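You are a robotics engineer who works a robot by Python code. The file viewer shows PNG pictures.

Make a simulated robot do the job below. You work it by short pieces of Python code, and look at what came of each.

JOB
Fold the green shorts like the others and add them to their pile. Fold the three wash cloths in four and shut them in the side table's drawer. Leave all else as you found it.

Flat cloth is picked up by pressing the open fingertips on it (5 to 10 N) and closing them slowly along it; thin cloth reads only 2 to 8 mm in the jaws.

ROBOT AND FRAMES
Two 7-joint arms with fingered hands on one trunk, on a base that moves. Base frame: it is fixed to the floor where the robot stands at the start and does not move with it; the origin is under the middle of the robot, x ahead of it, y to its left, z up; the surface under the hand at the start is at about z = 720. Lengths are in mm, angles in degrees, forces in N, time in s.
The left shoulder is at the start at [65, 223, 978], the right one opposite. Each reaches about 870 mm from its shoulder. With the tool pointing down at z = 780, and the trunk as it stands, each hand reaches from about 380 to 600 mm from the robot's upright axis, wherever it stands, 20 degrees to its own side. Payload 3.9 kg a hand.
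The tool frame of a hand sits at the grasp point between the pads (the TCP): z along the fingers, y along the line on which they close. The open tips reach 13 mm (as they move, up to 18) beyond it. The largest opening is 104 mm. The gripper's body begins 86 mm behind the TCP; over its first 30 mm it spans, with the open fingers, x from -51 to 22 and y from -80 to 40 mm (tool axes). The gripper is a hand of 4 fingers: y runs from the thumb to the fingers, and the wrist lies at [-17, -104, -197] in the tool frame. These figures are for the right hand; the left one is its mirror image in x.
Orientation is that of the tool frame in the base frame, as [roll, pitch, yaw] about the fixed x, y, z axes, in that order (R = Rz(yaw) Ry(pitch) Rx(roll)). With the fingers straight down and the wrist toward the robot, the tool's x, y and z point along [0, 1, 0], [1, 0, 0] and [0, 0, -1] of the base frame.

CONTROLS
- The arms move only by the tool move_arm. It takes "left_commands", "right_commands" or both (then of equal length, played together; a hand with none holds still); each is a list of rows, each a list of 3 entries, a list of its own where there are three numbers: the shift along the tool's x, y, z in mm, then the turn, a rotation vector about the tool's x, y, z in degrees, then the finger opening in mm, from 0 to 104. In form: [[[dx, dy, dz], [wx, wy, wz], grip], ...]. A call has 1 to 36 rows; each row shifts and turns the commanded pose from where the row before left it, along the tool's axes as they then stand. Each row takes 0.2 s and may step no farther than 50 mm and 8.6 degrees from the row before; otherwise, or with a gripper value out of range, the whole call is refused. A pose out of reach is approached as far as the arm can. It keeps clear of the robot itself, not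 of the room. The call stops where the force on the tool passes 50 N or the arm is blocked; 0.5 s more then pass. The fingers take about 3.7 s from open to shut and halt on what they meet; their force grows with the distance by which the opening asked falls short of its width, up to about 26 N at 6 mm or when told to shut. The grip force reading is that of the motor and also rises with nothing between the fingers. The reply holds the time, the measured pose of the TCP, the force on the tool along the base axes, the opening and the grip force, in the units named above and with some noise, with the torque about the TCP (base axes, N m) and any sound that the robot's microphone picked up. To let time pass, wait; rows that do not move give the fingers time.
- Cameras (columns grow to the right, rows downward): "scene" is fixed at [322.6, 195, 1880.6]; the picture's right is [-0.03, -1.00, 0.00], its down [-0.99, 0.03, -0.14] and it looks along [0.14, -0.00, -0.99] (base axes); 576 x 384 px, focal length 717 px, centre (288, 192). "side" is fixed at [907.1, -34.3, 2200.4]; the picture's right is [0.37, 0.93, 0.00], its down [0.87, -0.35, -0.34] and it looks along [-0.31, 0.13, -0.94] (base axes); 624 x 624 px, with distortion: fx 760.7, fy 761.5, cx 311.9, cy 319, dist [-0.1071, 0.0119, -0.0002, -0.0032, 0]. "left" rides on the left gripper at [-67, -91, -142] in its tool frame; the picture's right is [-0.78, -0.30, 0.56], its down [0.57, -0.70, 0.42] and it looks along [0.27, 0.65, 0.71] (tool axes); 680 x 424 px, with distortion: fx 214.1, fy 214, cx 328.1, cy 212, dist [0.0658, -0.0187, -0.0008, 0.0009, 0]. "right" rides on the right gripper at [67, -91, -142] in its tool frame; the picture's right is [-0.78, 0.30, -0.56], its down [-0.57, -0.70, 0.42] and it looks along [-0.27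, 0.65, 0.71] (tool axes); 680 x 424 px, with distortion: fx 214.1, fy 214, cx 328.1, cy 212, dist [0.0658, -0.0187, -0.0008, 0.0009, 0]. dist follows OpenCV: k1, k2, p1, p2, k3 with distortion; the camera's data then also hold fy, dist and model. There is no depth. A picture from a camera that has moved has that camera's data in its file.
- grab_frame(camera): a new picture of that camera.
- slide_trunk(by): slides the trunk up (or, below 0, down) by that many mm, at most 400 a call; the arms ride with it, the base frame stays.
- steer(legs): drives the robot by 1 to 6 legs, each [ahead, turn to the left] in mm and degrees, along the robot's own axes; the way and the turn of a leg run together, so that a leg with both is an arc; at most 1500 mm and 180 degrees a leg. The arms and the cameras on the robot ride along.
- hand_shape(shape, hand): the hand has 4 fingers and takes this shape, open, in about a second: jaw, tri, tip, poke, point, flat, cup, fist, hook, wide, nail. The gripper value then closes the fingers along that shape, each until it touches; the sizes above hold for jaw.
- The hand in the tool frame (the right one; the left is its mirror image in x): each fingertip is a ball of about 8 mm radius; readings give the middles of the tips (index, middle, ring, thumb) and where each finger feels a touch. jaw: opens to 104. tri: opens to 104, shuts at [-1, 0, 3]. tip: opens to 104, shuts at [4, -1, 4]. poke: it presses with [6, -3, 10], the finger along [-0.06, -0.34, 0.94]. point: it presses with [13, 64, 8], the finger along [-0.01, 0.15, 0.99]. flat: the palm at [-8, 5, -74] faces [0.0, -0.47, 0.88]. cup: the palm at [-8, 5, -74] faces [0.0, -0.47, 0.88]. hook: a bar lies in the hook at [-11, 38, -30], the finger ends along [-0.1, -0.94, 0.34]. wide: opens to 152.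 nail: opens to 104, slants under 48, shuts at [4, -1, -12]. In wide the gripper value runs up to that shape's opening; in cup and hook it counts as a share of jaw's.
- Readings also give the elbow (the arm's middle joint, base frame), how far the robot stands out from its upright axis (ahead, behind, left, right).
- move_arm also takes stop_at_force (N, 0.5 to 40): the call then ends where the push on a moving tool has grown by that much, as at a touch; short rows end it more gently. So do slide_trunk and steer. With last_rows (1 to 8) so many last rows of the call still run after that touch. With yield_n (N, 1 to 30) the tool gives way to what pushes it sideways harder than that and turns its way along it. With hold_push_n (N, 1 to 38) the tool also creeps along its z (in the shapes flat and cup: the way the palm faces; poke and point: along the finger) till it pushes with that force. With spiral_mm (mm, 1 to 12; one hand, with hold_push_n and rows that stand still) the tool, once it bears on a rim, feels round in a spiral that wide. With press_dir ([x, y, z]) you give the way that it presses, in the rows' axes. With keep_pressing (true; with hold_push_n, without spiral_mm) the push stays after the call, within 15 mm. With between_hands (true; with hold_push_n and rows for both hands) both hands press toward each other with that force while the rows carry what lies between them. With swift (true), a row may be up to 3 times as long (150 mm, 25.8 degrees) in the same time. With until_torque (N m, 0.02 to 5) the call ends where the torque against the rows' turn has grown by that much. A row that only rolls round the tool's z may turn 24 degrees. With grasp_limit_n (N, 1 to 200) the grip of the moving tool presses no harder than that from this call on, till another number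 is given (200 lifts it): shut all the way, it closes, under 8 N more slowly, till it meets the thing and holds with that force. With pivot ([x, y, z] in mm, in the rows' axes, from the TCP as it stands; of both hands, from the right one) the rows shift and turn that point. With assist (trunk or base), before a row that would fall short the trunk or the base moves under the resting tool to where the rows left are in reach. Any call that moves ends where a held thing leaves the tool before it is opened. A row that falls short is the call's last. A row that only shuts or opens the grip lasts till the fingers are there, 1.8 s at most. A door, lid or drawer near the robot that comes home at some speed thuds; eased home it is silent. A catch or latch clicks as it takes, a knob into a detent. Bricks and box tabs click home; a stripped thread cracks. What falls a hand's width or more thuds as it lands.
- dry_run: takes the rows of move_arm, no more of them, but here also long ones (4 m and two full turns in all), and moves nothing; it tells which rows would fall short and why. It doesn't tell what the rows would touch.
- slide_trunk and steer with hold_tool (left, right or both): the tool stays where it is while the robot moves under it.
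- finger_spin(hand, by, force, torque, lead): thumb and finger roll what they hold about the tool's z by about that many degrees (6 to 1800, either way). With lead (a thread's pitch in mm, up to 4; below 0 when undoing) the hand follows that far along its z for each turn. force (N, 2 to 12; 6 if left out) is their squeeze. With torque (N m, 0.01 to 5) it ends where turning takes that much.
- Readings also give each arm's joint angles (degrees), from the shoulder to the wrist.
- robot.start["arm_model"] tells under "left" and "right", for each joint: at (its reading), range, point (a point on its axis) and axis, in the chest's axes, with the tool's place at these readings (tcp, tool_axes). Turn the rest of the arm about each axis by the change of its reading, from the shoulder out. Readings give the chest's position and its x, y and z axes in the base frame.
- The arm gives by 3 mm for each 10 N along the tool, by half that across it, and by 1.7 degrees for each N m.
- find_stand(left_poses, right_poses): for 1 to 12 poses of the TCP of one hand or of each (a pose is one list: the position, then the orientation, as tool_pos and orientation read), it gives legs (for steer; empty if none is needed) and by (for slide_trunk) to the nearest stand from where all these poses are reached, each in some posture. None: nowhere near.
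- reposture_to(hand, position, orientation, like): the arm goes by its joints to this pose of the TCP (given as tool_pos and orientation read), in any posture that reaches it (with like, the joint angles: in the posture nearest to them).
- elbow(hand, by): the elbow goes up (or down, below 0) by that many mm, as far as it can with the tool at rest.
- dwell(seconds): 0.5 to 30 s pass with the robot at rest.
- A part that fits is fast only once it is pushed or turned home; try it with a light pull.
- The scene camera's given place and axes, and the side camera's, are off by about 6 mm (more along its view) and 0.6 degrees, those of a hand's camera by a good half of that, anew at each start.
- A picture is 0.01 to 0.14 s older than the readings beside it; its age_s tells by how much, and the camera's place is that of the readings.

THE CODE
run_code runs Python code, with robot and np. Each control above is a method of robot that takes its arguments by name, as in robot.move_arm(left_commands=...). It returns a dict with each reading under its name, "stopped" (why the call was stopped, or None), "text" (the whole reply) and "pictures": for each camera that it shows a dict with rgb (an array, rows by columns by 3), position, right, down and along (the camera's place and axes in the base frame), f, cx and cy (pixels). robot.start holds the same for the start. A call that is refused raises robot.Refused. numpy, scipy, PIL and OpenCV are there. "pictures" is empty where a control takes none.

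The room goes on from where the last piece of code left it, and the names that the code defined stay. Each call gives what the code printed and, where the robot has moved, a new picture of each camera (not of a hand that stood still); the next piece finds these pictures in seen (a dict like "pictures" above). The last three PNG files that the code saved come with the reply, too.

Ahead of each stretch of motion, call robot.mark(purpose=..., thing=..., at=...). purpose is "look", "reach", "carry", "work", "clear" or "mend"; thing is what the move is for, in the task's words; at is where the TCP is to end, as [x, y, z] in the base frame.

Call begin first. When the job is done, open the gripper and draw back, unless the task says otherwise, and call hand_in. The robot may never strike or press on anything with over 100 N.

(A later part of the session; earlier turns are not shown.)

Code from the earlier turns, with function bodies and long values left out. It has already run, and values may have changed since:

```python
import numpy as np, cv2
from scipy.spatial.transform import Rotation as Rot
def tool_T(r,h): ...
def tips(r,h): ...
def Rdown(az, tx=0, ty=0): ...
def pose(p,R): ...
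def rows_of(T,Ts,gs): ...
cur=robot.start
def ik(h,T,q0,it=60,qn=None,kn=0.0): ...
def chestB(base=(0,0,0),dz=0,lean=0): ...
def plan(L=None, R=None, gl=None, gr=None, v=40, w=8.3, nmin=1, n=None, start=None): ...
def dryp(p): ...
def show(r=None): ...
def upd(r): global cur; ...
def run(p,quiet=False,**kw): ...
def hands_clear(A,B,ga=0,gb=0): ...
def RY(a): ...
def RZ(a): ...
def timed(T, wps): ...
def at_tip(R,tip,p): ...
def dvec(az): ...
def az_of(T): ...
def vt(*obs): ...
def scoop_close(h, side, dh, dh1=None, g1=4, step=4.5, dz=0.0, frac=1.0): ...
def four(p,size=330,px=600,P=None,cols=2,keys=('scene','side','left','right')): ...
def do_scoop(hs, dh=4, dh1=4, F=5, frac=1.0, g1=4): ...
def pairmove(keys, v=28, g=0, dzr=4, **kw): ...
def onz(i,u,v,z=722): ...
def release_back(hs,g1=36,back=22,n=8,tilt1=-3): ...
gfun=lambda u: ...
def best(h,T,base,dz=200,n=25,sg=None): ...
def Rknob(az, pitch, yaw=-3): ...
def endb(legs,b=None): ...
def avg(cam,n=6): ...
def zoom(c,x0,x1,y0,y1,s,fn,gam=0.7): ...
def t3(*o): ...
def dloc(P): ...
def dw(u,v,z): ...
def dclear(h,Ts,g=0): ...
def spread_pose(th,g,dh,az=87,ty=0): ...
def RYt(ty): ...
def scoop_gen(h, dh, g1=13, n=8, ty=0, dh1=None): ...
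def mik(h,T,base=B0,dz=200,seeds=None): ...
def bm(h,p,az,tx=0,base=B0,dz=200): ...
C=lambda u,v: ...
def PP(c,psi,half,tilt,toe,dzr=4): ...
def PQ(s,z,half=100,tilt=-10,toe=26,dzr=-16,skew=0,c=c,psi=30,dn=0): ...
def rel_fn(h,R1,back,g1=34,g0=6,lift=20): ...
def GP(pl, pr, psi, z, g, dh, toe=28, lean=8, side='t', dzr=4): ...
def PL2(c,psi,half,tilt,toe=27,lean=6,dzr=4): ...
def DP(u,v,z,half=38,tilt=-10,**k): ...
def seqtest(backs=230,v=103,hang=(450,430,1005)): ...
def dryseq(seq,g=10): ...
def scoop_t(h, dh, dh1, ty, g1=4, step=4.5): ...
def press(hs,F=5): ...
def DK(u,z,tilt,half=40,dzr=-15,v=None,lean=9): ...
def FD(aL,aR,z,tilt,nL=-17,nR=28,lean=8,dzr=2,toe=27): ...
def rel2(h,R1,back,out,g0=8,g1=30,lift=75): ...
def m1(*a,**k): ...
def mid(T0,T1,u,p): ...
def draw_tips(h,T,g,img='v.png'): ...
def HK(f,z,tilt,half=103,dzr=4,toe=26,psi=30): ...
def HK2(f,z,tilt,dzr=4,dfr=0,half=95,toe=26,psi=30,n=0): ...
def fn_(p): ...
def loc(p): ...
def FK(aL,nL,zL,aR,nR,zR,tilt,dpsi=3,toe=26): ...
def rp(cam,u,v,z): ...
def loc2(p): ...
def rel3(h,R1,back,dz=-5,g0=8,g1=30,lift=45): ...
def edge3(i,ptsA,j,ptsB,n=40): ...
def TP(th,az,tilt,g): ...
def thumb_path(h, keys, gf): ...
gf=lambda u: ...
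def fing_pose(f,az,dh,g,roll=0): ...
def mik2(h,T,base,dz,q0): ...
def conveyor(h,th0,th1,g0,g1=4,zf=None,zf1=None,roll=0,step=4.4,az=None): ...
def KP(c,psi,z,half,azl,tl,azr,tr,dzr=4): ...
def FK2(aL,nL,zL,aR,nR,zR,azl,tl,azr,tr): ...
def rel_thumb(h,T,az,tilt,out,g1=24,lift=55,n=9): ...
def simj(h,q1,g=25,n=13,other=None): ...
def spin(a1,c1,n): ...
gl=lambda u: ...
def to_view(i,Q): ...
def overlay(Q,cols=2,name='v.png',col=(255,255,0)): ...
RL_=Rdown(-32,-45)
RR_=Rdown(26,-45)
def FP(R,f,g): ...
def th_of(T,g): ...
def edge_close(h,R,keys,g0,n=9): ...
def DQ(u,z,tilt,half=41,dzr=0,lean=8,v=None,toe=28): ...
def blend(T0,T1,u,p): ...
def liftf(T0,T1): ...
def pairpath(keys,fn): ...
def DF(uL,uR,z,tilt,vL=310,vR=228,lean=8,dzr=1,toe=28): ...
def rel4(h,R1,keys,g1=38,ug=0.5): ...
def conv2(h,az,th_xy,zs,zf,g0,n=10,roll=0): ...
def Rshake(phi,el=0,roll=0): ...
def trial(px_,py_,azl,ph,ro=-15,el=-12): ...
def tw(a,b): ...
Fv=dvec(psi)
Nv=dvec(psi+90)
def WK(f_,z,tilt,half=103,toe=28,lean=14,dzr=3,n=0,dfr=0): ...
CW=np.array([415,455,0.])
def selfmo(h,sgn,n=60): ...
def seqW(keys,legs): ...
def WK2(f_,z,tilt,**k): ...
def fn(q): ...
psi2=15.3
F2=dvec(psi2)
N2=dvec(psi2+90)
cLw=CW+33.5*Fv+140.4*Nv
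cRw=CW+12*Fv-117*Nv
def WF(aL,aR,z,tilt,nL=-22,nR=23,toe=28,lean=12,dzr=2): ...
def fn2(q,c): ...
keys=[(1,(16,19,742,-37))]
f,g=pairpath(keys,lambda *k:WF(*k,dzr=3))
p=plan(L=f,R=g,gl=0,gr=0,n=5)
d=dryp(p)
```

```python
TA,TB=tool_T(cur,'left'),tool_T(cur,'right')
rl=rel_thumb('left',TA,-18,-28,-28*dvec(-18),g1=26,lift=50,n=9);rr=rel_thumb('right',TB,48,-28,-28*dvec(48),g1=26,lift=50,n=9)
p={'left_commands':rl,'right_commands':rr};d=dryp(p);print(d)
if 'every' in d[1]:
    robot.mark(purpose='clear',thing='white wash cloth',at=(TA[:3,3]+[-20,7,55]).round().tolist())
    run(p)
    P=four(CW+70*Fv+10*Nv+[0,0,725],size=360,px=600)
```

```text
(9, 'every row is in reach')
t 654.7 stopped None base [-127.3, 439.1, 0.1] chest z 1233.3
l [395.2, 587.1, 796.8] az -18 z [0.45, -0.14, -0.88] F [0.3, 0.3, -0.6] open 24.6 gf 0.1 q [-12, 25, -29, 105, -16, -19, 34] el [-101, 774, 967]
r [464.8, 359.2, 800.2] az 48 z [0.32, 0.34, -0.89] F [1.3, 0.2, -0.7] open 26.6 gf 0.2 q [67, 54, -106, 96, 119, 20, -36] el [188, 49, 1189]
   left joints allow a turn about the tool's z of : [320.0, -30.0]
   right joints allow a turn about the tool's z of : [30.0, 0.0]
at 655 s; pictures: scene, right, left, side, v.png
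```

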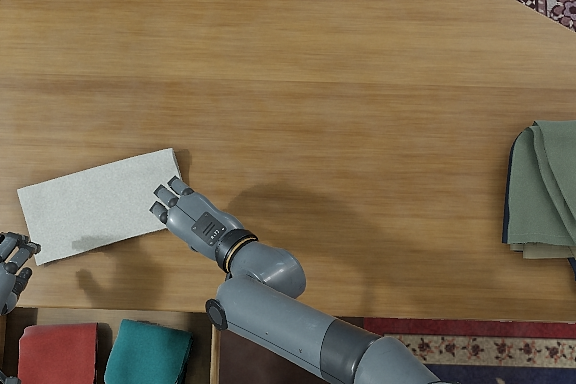

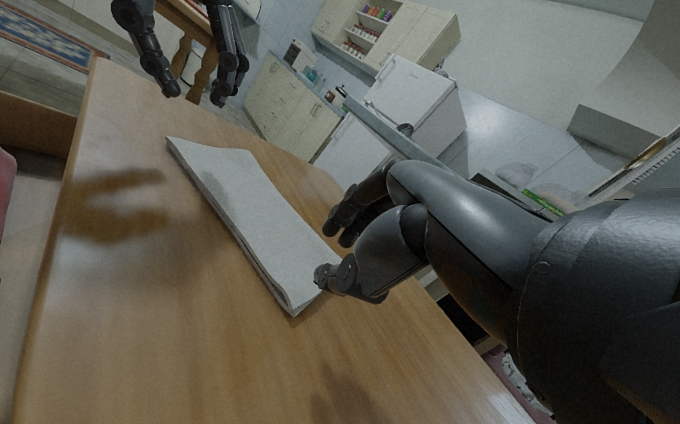

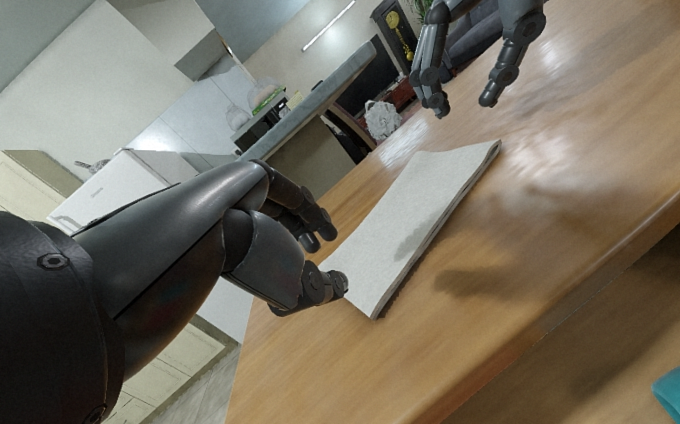

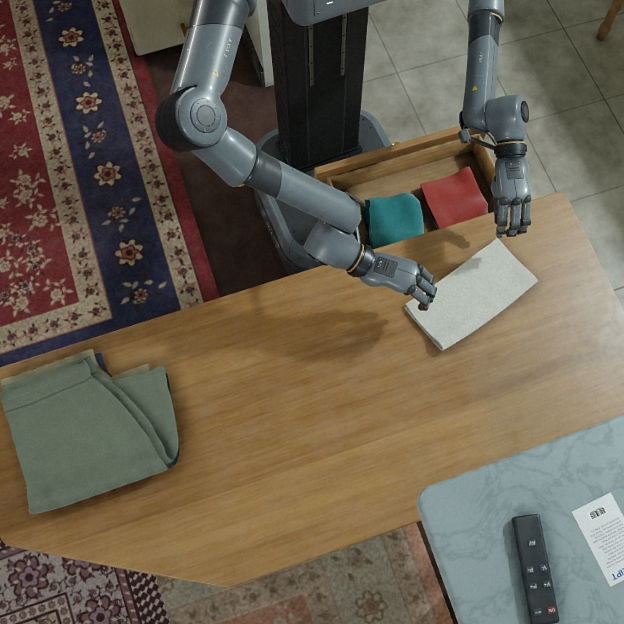

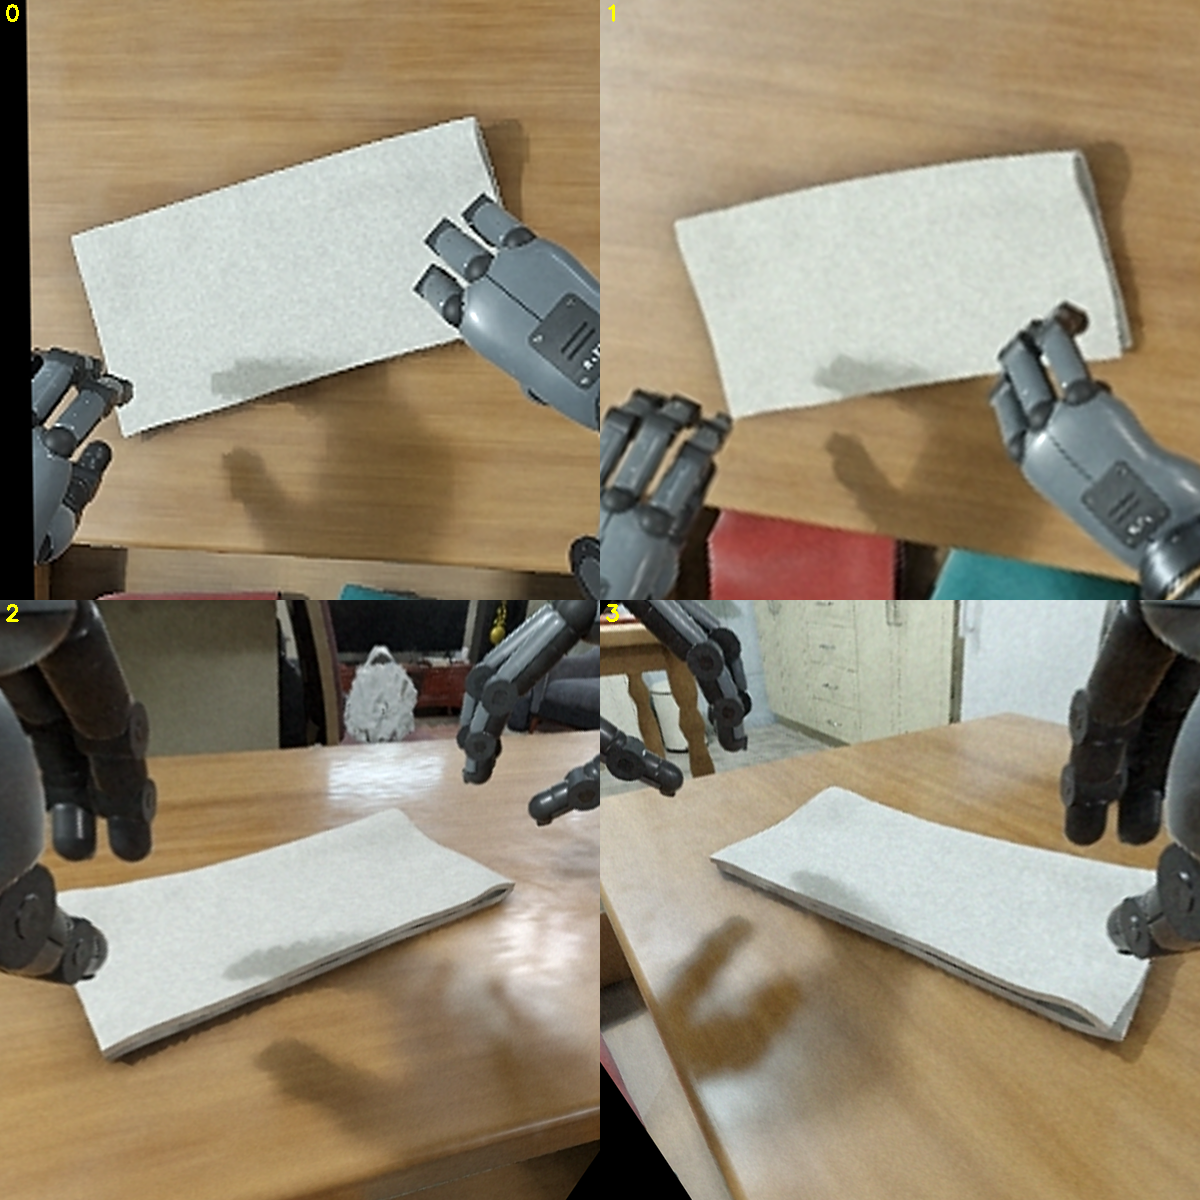

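```python
Dn=(onz(0,125,437,728)+onz(1,733,417,728))/2;FL=(onz(0,72,237,732)+onz(1,676,221,732))/2;FR=(onz(0,473,117,732)+onz(1,1080,152,732))/2;nr=onz(1,1125,352,726)
cS=(Dn+FL+FR+nr)/4;ax=(FR+nr-Dn-FL)/2;print(Dn.round(),FL.round(),FR.round(),nr.round(),cS.round(),np.linalg.norm(ax).round(),np.degrees(np.arctan2(ax[1],ax[0])).round(1))
bc=tuple(cur['robot x, y, heading']);dz=cur['chest position'][2]-979.4
TR=pose((258,385,785),RZ(-3)@RY(-32)@Rdown(27))@RYt(6)
Tc=np.linalg.inv(chestB(bc,dz,0))@TR
for q0 in([-11,32,-66,107,-75,-45,82],[0,20,-55,105,-30,-50,55]):
    q,e,_=ik('right',Tc,q0);print(q.round(),round(e,2))
simj('right',q,g=26,other=tool_T(cur,'left'))
```

```text
[395. 597. 728.] [518. 631. 732.] [580. 379. 732.] [459. 348. 726.] [488. 489. 730.] 259.0 -75.9
[-11.  43. -59. 111. -65. -37.  84.] 0.0
[-21.  34. -48. 111. -68. -28.  75.] 0.01
0.0 [467. 360. 799.] z [ 0.3  0.3 -0.9] low 777 179
0.08 [422. 400. 780.] z [ 0.2  0.4 -0.9] low 758 133
0.17 [379. 432. 767.] z [ 0.1  0.5 -0.9] low 746 105
0.25 [341. 458. 759.] z [ 0.1  0.5 -0.9] low 738 93
0.33 [309. 476. 755.] z [ 0.   0.5 -0.9] low 733 87
0.42 [285. 489. 753.] z [ 0.   0.5 -0.9] low 732 79
0.5 [269. 495. 753.] z [ 0.   0.5 -0.9] low 732 66
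0.58 [260. 494. 754.] z [ 0.1  0.4 -0.9] low 734 60
0.67 [257. 486. 757.] z [ 0.1  0.4 -0.9] low 737 62
0.75 [258. 471. 761.] z [ 0.2  0.3 -0.9] low 741 71
0.83 [260. 448. 767.] z [ 0.3  0.3 -0.9] low 746 87
0.92 [261. 419. 775.] z [ 0.4  0.2 -0.9] low 754 108
1.0 [258. 385. 785.] z [ 0.5  0.1 -0.9] low 763 135
at 655 s; pictures: none, as the robot has not moved
```

```python
TR=pose((262,380,815),RZ(-3)@RY(-30)@Rdown(27))@RYt(6)
robot.mark(purpose='reach',thing='white wash cloth',at=TR[:3,3].round().tolist())
r=robot.reposture_to(hand='right',position=TR[:3,3].tolist(),orientation=Rot.from_matrix(TR[:3,:3]).as_euler('xyz',degrees=True).tolist(),like=[-6,42,-62,115,-52,-45,75]);upd(r);show()
T=tool_T(cur,'left');Rs0=Rdown(-75.9,0);cS2=cS+[-4,0,0]
TL=at_tip(Rs0,(5,0,2.5),(cS2[0],cS2[1],741))
f=timed(T,[(0.62,blend(T,TL,0.8,(470,505,785))),(1,TL)]);p=plan(L=f,gl=84,n=13);d=dryp(p);print(d)
if 'every' in d[1] and not r['stopped']:
    robot.mark(purpose='reach',thing='white wash cloth',at=TL[:3,3].round().tolist())
    run(p);print(tips(cur,'left').round(1))
    P=four(cS,size=400,px=600)
```

```text
t 658.7 stopped None base [-127.3, 439.1, 0.1] chest z 1233.6
l [395.2, 587.1, 796.8] az -18 z [0.45, -0.14, -0.88] F [0.3, 0.4, -0.6] open 24.6 gf 0.0 q [-12, 25, -29, 105, -16, -19, 34] el [-100, 773, 967]
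r [261.4, 379.6, 815.0] az 27 z [0.46, 0.07, -0.88] F [0.9, 0.0, -1.3] open 26.6 gf 0.0 q [-10, 45, -58, 118, -55, -40, 75] el [-94, 32, 1012]
(13, 'every row is in reach')
t 661.7 stopped None base [-127.3, 439.1, 0.1] chest z 1232.9
l [479.0, 487.8, 743.4] az -76 z [-0.0, -0.0, -1.0] F [0.0, 0.0, 0.0] open 83.7 gf 0.1 q [60, 32, -82, 64, 108, -36, -52] el [209, 748, 1122]
r [261.8, 380.1, 815.4] az 27 z [0.46, 0.07, -0.88] F [0.8, -0.4, -1.0] open 26.6 gf 0.0 q [-10, 45, -58, 118, -55, -40, 75] el [-94, 32, 1011]
   left joints allow a turn about the tool's z of : [20.0, -10.0]
[[481.1 437.7 739. ]
 [501.8 443.6 739.8]
 [524.  447.  742.7]
 [466.3 537.  739.6]]
at 662 s; pictures: scene, right, left, side, v.png
```

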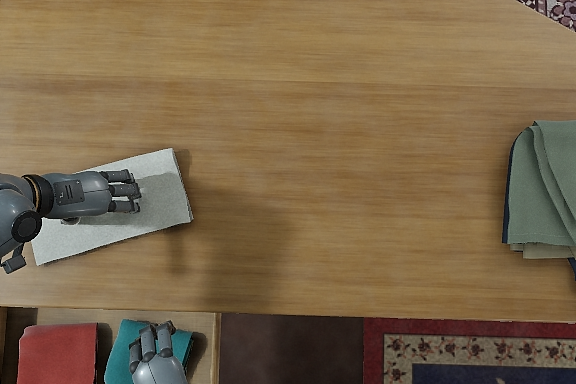

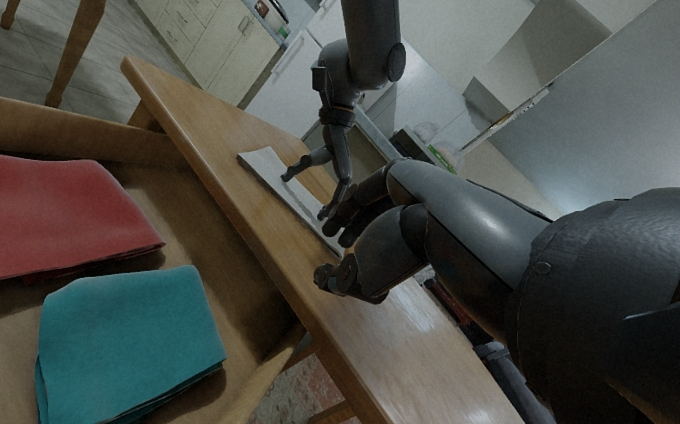

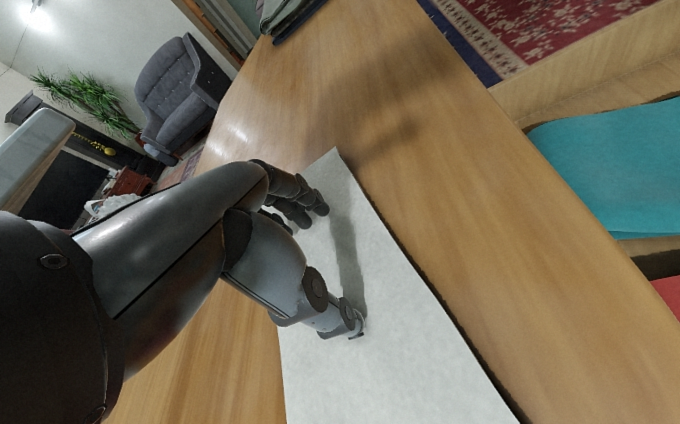

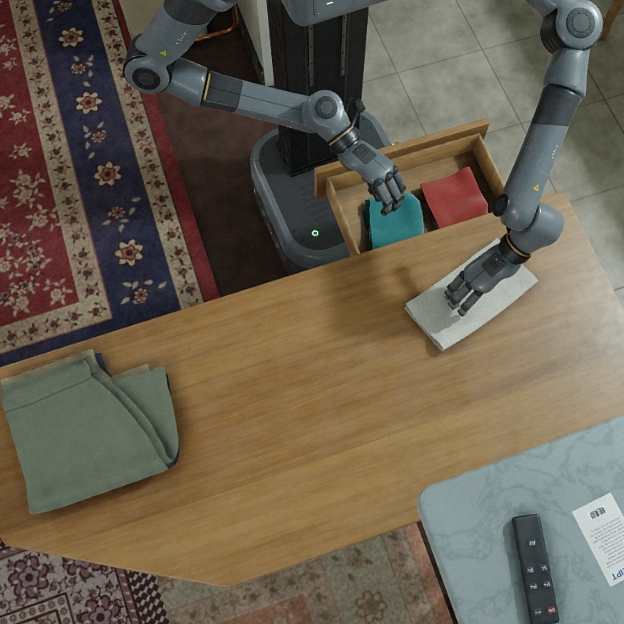

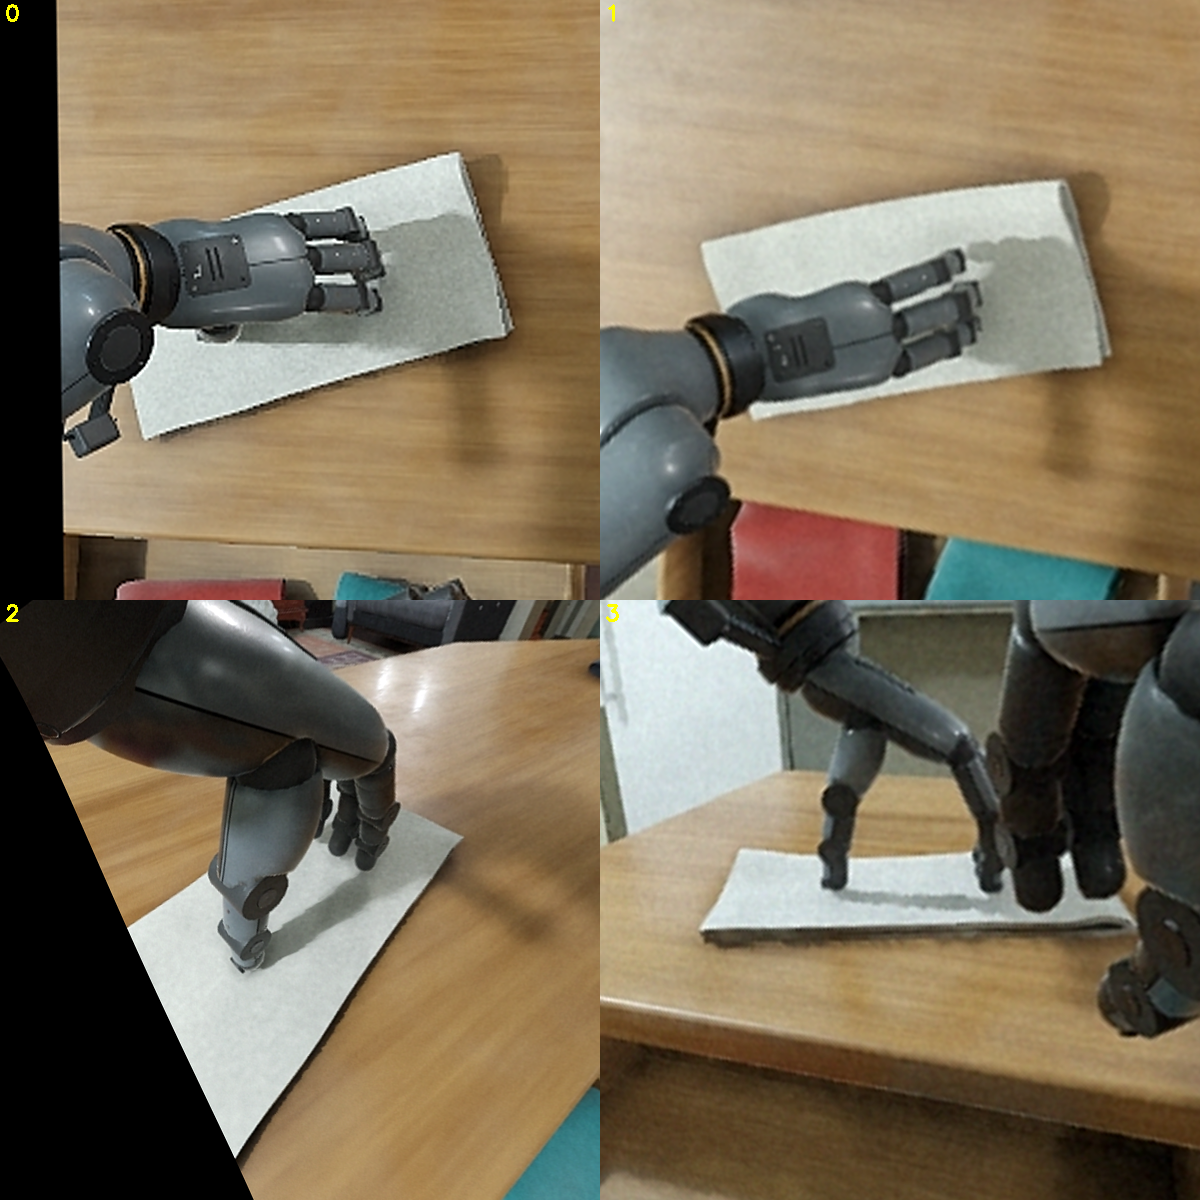

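```python
TRc=tool_T(cur,'right')
for yc in(470,490): print([round(hands_clear(at_tip(Rdown(a,0),(5,0,2.5),(x,yc,733)),TRc,84,26)) for a,x in((-30,450),(-15,430),(-3,415))])
def spin(a1,c1,n,g=84):
    T=tool_T(cur,'left');c0=T[:3,3]+T[:3,:3]@np.array([5,0,2.5]);a0=az_of(T);c1=np.r_[c1,c0[2]]
    return plan(L=lambda u:at_tip(Rdown(a0+(a1-a0)*u,0),(5,0,2.5),c0+(c1-c0)*u),gl=g,n=n)
print(robot.dry_run(left_commands=rows_of(tool_T(cur,'left'),[at_tip(Rdown(a,0),(5,0,2.5),(x,489,733)) for a,x in((-76,484),(-55,468),(-30,450),(-15,430),(-3,415))],84))['text'][:200])
robot.mark(purpose='work',thing='white wash cloth',at=[418,485,733])
press(['left'],3);print(tips(cur,'left').round(1))
p=spin(-26,(448,490),13);d=dryp(p);print(d)
if 'every' in d[1]:
    run(p,hold_push_n=2.5);print(tips(cur,'left').round(1))
    P=four((430,490,725),size=400,px=600)
```

```text
[51, 25, 12]
[64, 36, 22]
every row is in reach
left fingertips at the last pose, as now bent (base frame): [[464.0, 471.0, 732.0], [465.0, 493.0, 732.0], [467.0, 515.0, 735.0], [365.0, 487.0, 733.0]]
left pressed [-0.3, 0.4, 2.0] [734.  733.9 735.8] None
[[481.2 438.5 734. ]
 [501.8 443.8 733.9]
 [524.  447.9 737.7]
 [466.1 538.8 735.8]]
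(13, 'every row is in reach')
t 666.9 stopped None base [-127.3, 439.1, 0.1] chest z 1232.9
l [445.9, 484.1, 737.7] az -26 z [0.0, -0.0, -1.0] F [0.1, 0.0, 2.2] open 77.1 gf 0.6 q [40, 37, -76, 86, 19, -39, 56] el [141, 793, 1056]
r [261.6, 380.0, 815.6] az 27 z [0.46, 0.07, -0.88] F [0.8, -0.4, -0.8] open 26.6 gf 0.1 q [-10, 45, -58, 118, -55, -40, 75] el [-94, 32, 1011]
   left joints allow a turn about the tool's z of : [30.0, -60.0]
[[480.4 454.6 733.9]
 [492.5 473.5 733.1]
 [496.8 496.3 737.2]
 [406.5 505.3 734.2]]
at 667 s; pictures: scene, left, side, v.png
```

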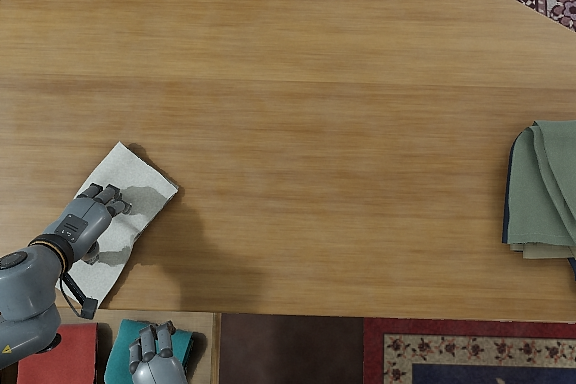

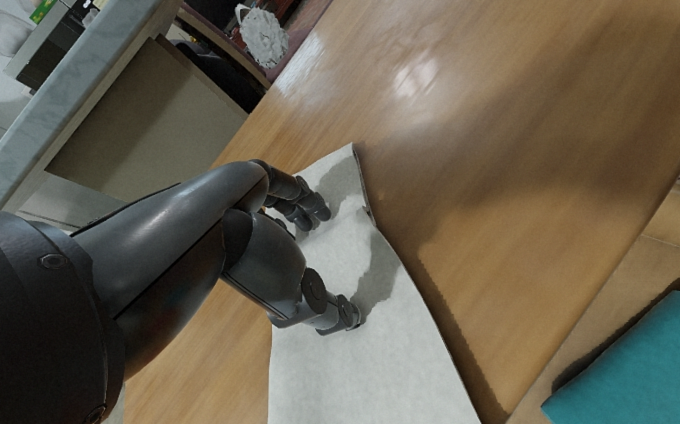

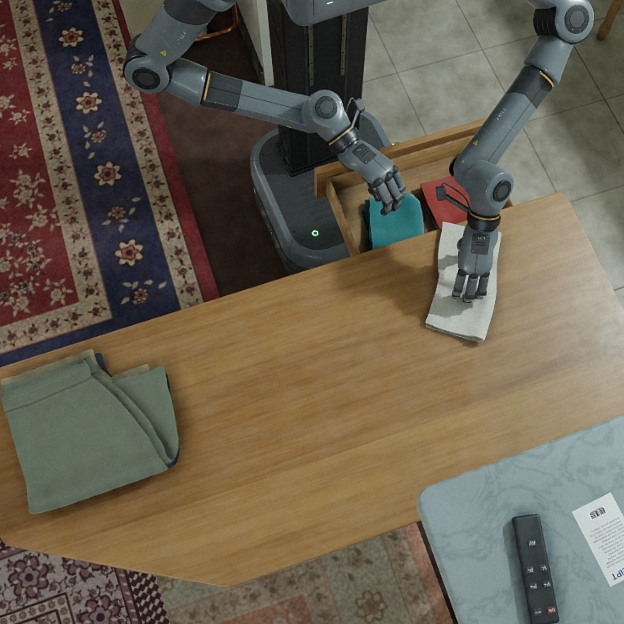

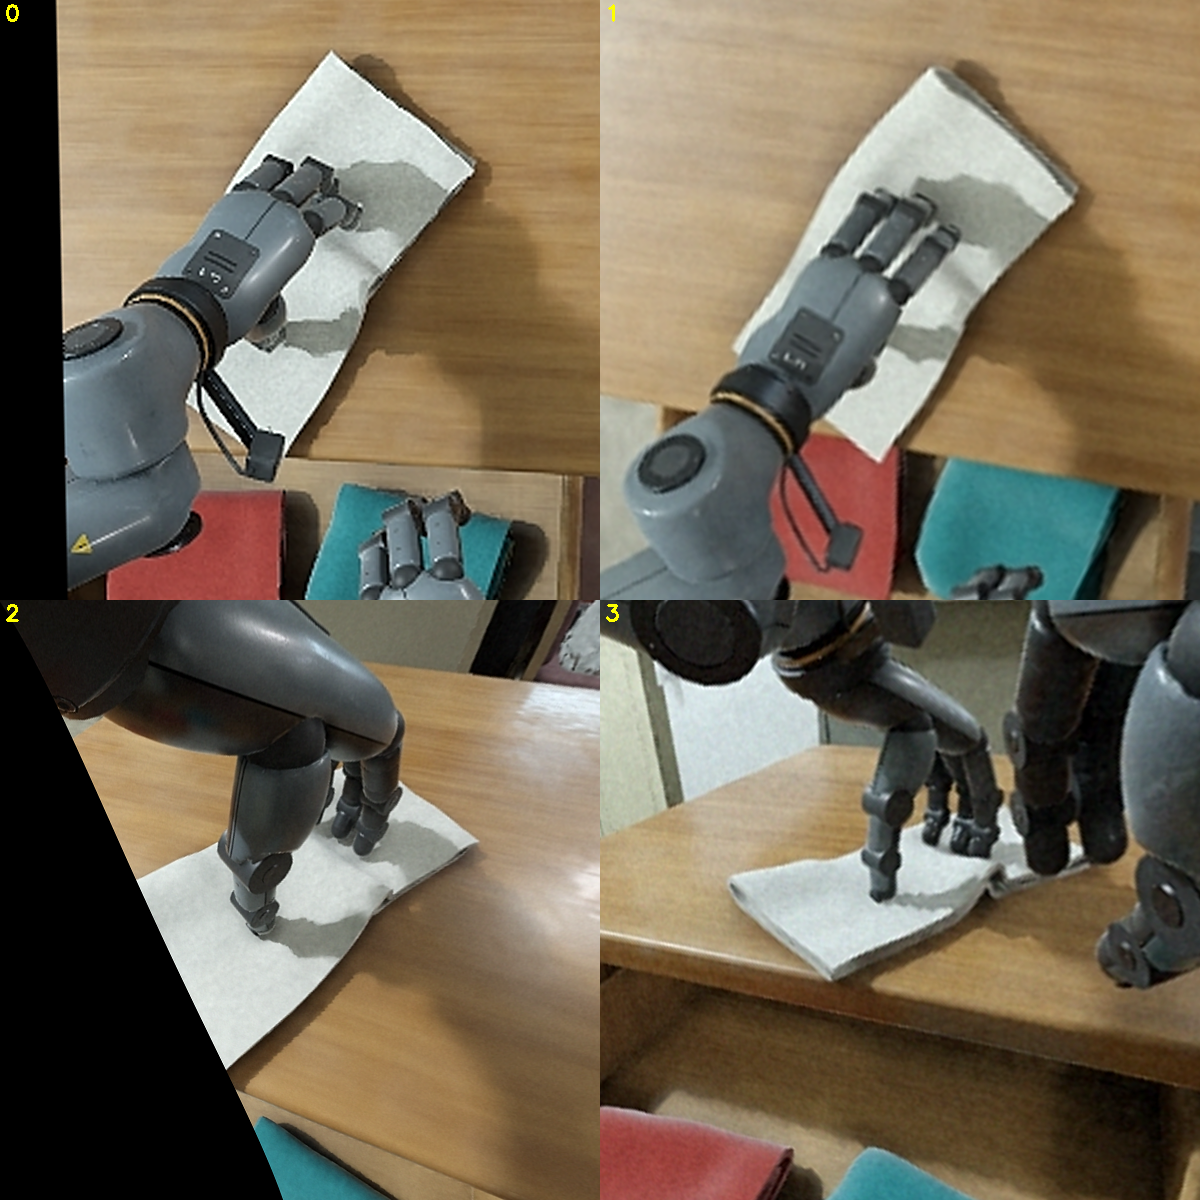

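```python
Dn=onz(1,880,461,728);FL=onz(1,734,347,732);print(Dn.round(),FL.round(),np.degrees(np.arctan2(*(FL-Dn)[1::-1]))-90,onz(1,640,403,717).round(),onz(1,1100,484,717).round())
T=tool_T(cur,'left');c0=T[:3,3]+T[:3,:3]@np.array([5,0,2.5]);a=az_of(T);e=(Dn+FL)/2-c0;print(c0.round(),a,round(e@dvec(a)),round(e@dvec(a+90)))
```

```text
[315. 503. 728.] [386. 608. 732.] -34.239585504596704 [332. 688. 717.] [314. 352. 717.]
[448. 489. 735.] -26.39965093290906 -117 17
at 667 s; pictures: none, as the robot has not moved
```

```python
print(round(hands_clear(at_tip(Rdown(4,0),(5,0,2.5),(413,490,735)),TRc,84,26)))
p=spin(4,(413,490),9);d=dryp(p);print(d)
if 'every' in d[1]:
    robot.mark(purpose='work',thing='white wash cloth',at=[413,485,737])
    run(p,hold_push_n=2.5);print(tips(cur,'left').round(1))
    P=four((380,495,725),size=400,px=600)
```

```text
23
(9, 'every row is in reach')
t 669.1 stopped None base [-127.3, 439.1, 0.1] chest z 1232.9
l [413.7, 486.1, 736.5] az 4 z [0.0, 0.01, -1.0] F [0.3, -0.1, 2.7] open 78.1 gf 0.3 q [29, 29, -68, 89, 0, -65, 82] el [102, 767, 1009]
r [261.6, 380.0, 815.6] az 27 z [0.46, 0.07, -0.88] F [0.8, -0.3, -0.8] open 26.6 gf 0.1 q [-10, 45, -58, 118, -55, -40, 75] el [-94, 32, 1011]
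   left joints allow a turn about the tool's z of : [70.0, -20.0]
[[459.  478.4 732.6]
 [460.4 500.8 733.3]
 [451.3 522.6 736.3]
 [368.5 482.6 733. ]]
at 669 s; pictures: scene, left, side, v.png
```

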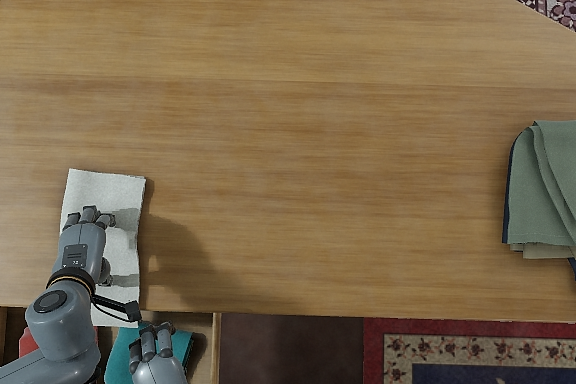

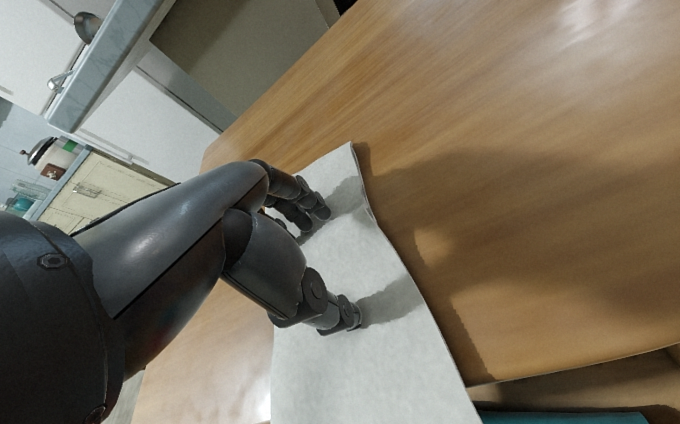

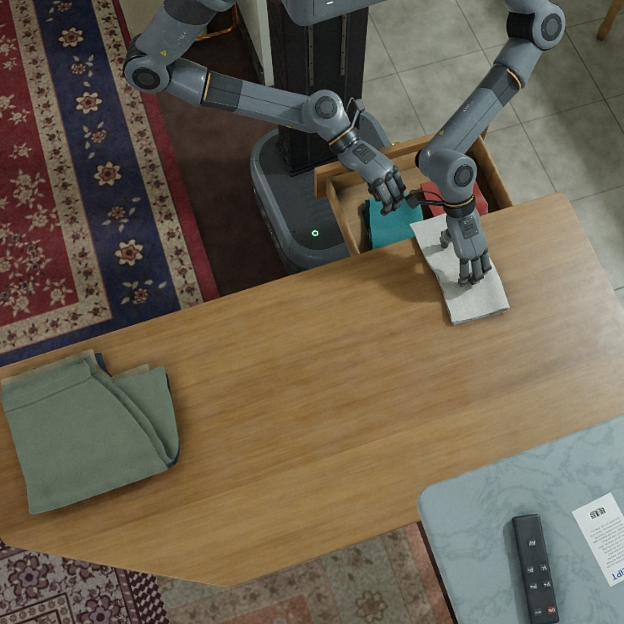

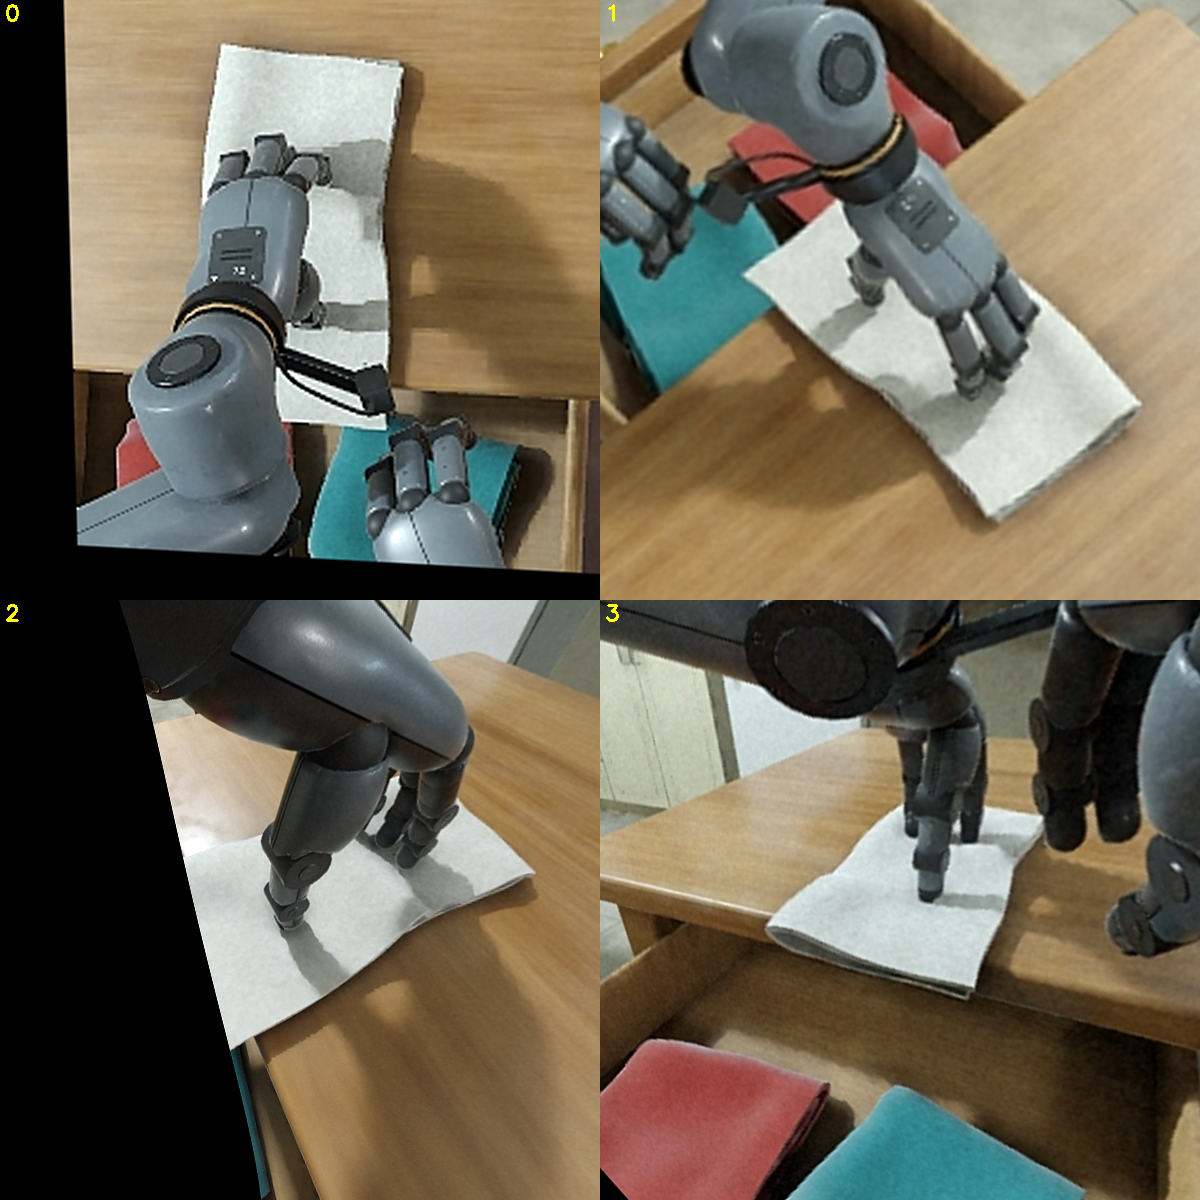

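```python
print(vt((0,387,429),(1,744,274)),onz(0,387,429,724).round(),onz(1,744,274,724).round())
T=tool_T(cur,'left');TB=tool_T(cur,'right')
TL=pose((262,546,742),RL_);TR=pose((260,444,744),RR_)
f=timed(T,[(0.2,pose(T[:3,3]+[-3,1,28],T[:3,:3])),(0.58,pose((332,528,785),Rdown(-16,-20))),(1,TL)]);g=timed(TB,[(0.35,TB),(1,TR)])
gl=lambda u:84 if u<0.2 else max(46,84-(u-0.2)/0.6*38)
p=plan(L=f,R=g,gl=gl,gr=46,n=12);d=dryp(p);print(d,[round(hands_clear(f(u),g(u),gl(u),46)) for u in np.linspace(0,1,9)],[th_of(f(u),gl(u)).round().tolist() for u in(0.6,0.7,0.8,0.9,1)],dclear('left',TL,46))
if 'every' in d[1]:
    robot.mark(purpose='reach',thing='white wash cloth',at=TL[:3,3].round().tolist())
    run(p);print(tips(cur,'left').round(1),tips(cur,'right').round(1))
    P={k:avg(k,4) for k in('scene','side','left','right')}
    four((298,496,730),size=220,px=600,P=P);overlay(np.r_[tips(cur,'left'),tips(cur,'right')],col=(255,0,0))
```

```text
(array([294.8, 434. , 732.2]), array([0.6, 0.6])) [295. 436. 724.] [291. 436. 724.]
(12, 'every row is in reach') [17, 23, 23, 23, 57, 94, 84, 64, 45] [[295.0, 539.0, 769.0], [282.0, 546.0, 763.0], [270.0, 551.0, 753.0], [256.0, 555.0, 737.0], [244.0, 557.0, 718.0]] {'top': 40, 'rwall': 211, 'lwall': 85, 'front': 80, 'panel': 51}
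t 672.7 stopped None base [-127.3, 439.1, 0.1] chest z 1233.5
l [261.6, 545.8, 742.2] az -32 z [0.6, -0.37, -0.71] F [0.5, 0.5, -0.9] open 45.9 gf 0.1 q [7, 56, -71, 91, -113, -44, 158] el [-19, 889, 1053]
r [260.9, 443.3, 743.0] az 26 z [0.64, 0.3, -0.71] F [1.4, -0.3, -1.1] open 45.0 gf 0.1 q [-2, 35, -64, 88, -107, -40, 135] el [-55, 73, 981]
   left joints allow a turn about the tool's z of : [170.0, -170.0]
   right joints allow a turn about the tool's z of : [100.0, -160.0]
[[276.6 524.1 760.1]
 [289.1 541.6 761.1]
 [297.8 561.4 762.9]
 [244.  557.2 717.3]] [[279.  463.2 762.5]
 [288.3 444.2 762.7]
 [294.1 424.9 765.7]
 [243.6 434.  719.2]]
at 673 s; pictures: scene, right, left, side, v.png
```

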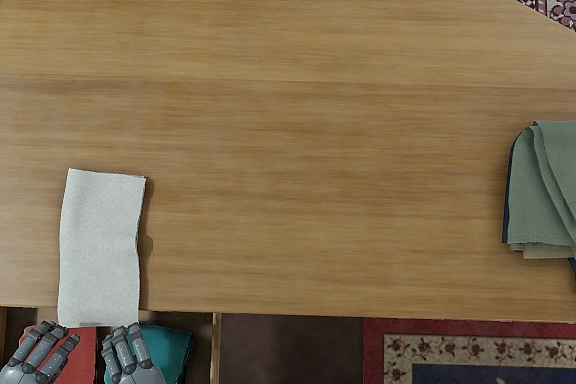

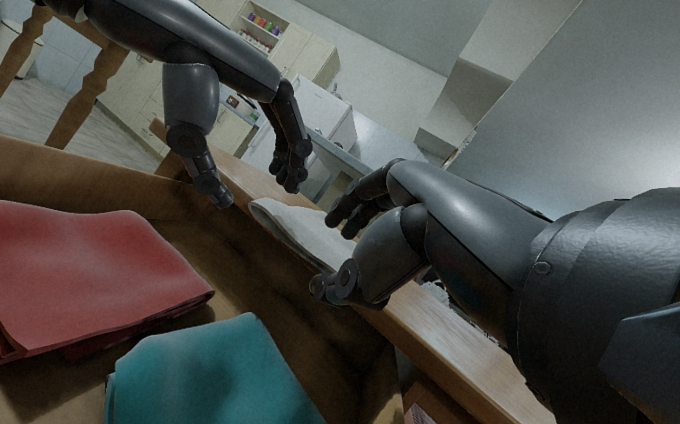

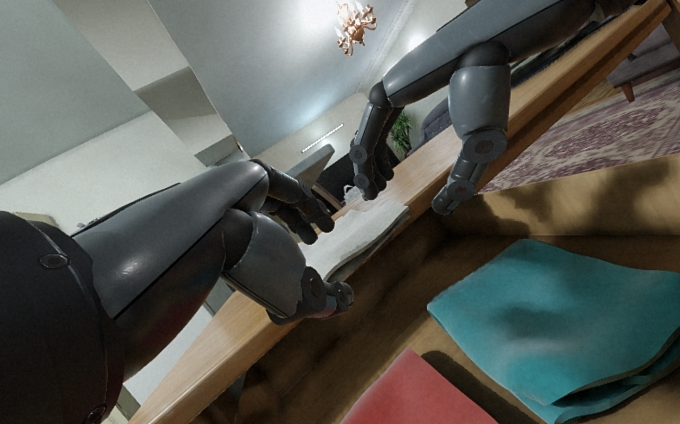

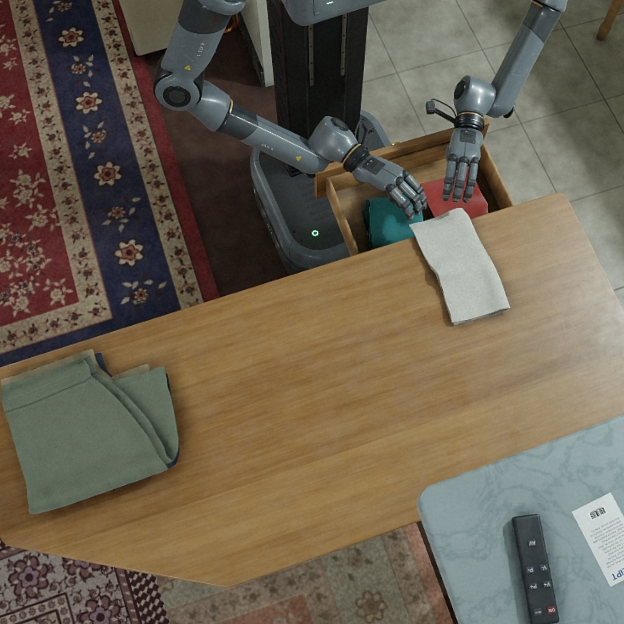

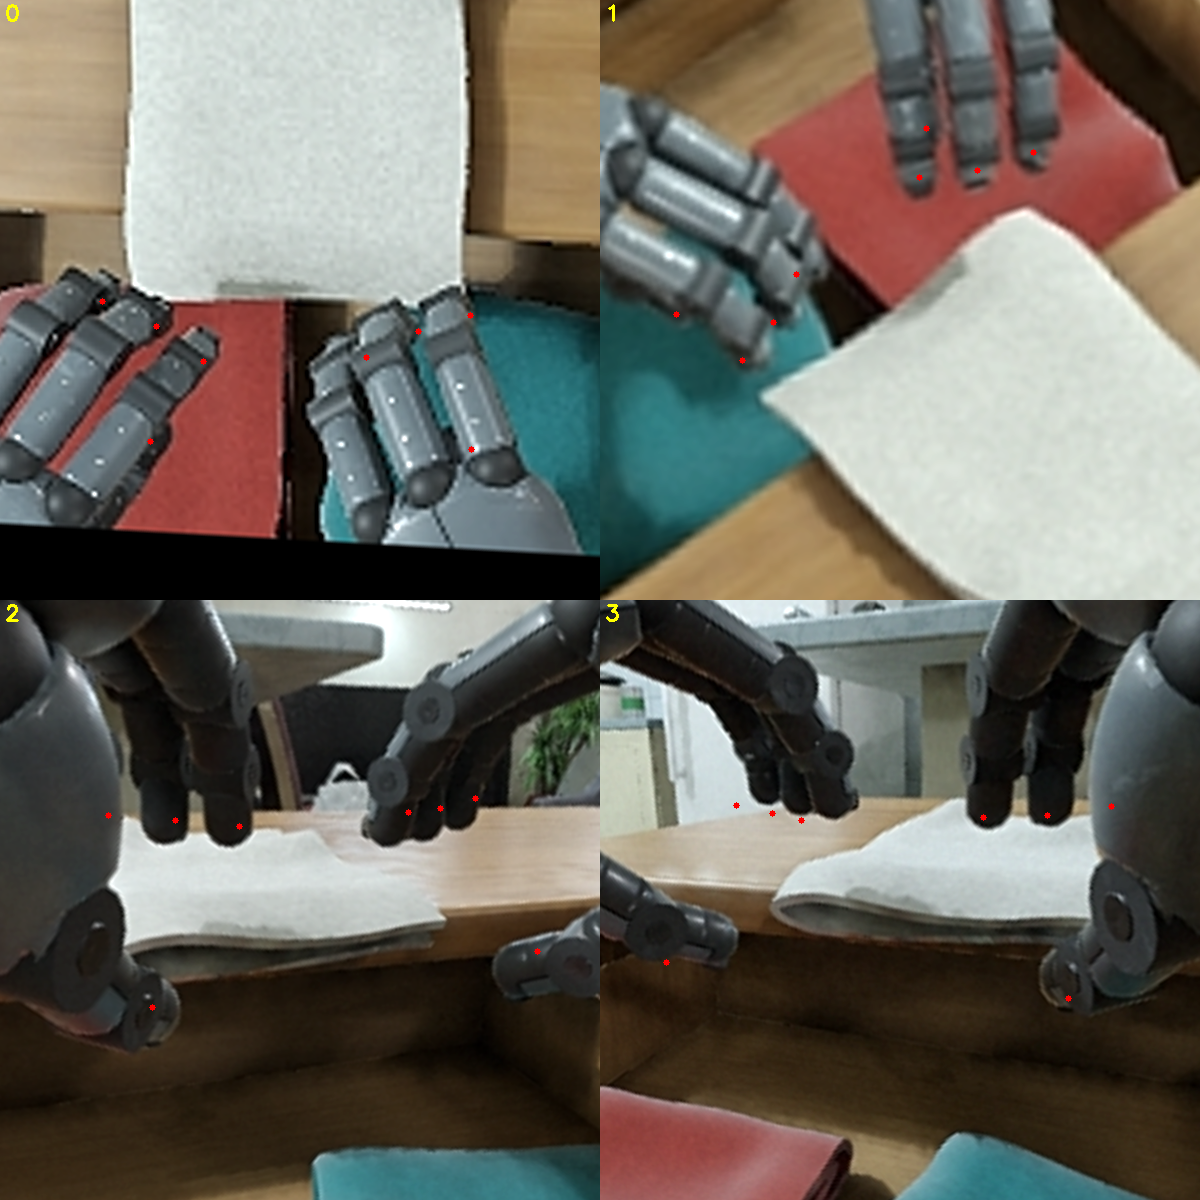

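```python
print('scene',onz(0,132,288,724).round(),onz(0,462,302,722).round(),onz(0,300,299,722).round(),'edge',onz(0,60,211,715).round(),onz(0,560,241,715).round())
print('side',onz(1,1027,208,726).round(),onz(1,761,398,724).round(),'edge',onz(1,700,537,717).round(),onz(1,1170,200,717).round())
print('under L',[onz(2,u,v,z).round() for u,v in[(160,977),(300,957),(430,945)] for z in(710,)],'R',[onz(3,u,v,z).round() for u,v in[(810,930),(950,940),(1060,942)] for z in(718,)])
```

```text
scene [302. 562. 724.] [298. 437. 722.] [298. 498. 722.] edge [330. 594. 715.] [320. 402. 715.]
side [299. 559. 726.] [293. 433. 724.] edge [318. 382. 717.] [328. 605. 717.]
under L [array([288., 549., 710.]), array([293., 498., 710.]), array([289., 445., 710.])] R [array([291., 529., 718.]), array([292., 476., 718.]), array([301., 439., 718.])]
at 673 s; pictures: none, as the robot has not moved
```

```python
g0=46
A1=FP(RL_,(345,532.5,741),g0);B1=FP(RR_,(344,457.5,744),g0)
print(th_of(A1,g0).round(1),th_of(B1,g0).round(1),round(hands_clear(A1,B1,g0,g0)),dclear('left',A1,g0),dclear('right',B1,g0))
A0=pose(A1[:3,3]+[-38,1,0],RL_);B0_=pose(B1[:3,3]+[-40,-1,0],RR_)
p=plan(L=timed(tool_T(cur,'left'),[(0.45,A0),(1,A1)]),R=timed(tool_T(cur,'right'),[(0.45,B0_),(1,B1)]),gl=g0,gr=g0,n=8);d=dryp(p);print(d)
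A2=FP(RL_,(324,532.5,739),4);B2=FP(RR_,(322,457.5,742),4);print(dryseq([(A0,B0_),(A1,B1),(A2,B2)]))
if 'every' in d[1]:
    robot.mark(purpose='reach',thing='white wash cloth',at=A1[:3,3].round().tolist())
    run(p);print(tips(cur,'left').round(1),tips(cur,'right').round(1))
    P=four((312,495,722),size=220,px=600,keys=('left','right'))
```

```text
[306.3 556.7 697.5] [303.  437.5 700.5] 42 {'top': 8, 'rwall': 206, 'lwall': 62, 'front': 64, 'panel': 42} {'top': 6, 'rwall': 62, 'lwall': 232, 'front': 68, 'panel': 45}
(8, 'every row is in reach')
every row is in reach
t 674.8 stopped None base [-127.3, 439.1, 0.1] chest z 1233.5
l [324.3, 545.2, 721.6] az -32 z [0.6, -0.38, -0.7] F [0.5, 0.1, -1.2] open 46.1 gf 0.1 q [15, 50, -72, 79, -115, -42, 166] el [21, 865, 1038]
r [321.8, 446.9, 724.8] az 26 z [0.63, 0.31, -0.71] F [1.0, 0.2, -1.0] open 45.0 gf 0.0 q [7, 31, -64, 77, -107, -38, 142] el [-9, 93, 975]
   left joints allow a turn about the tool's z of : [150.0, -160.0]
   right joints allow a turn about the tool's z of : [90.0, -150.0]
[[339.2 523.7 739.8]
 [351.7 541.2 740.8]
 [360.3 561.1 742.5]
 [306.9 556.3 696.5]] [[339.9 466.6 744.5]
 [349.2 447.6 744.5]
 [355.1 428.2 747.2]
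 [304.5 437.9 700.9]]
at 675 s; pictures: scene, right, left, side, v.png
```

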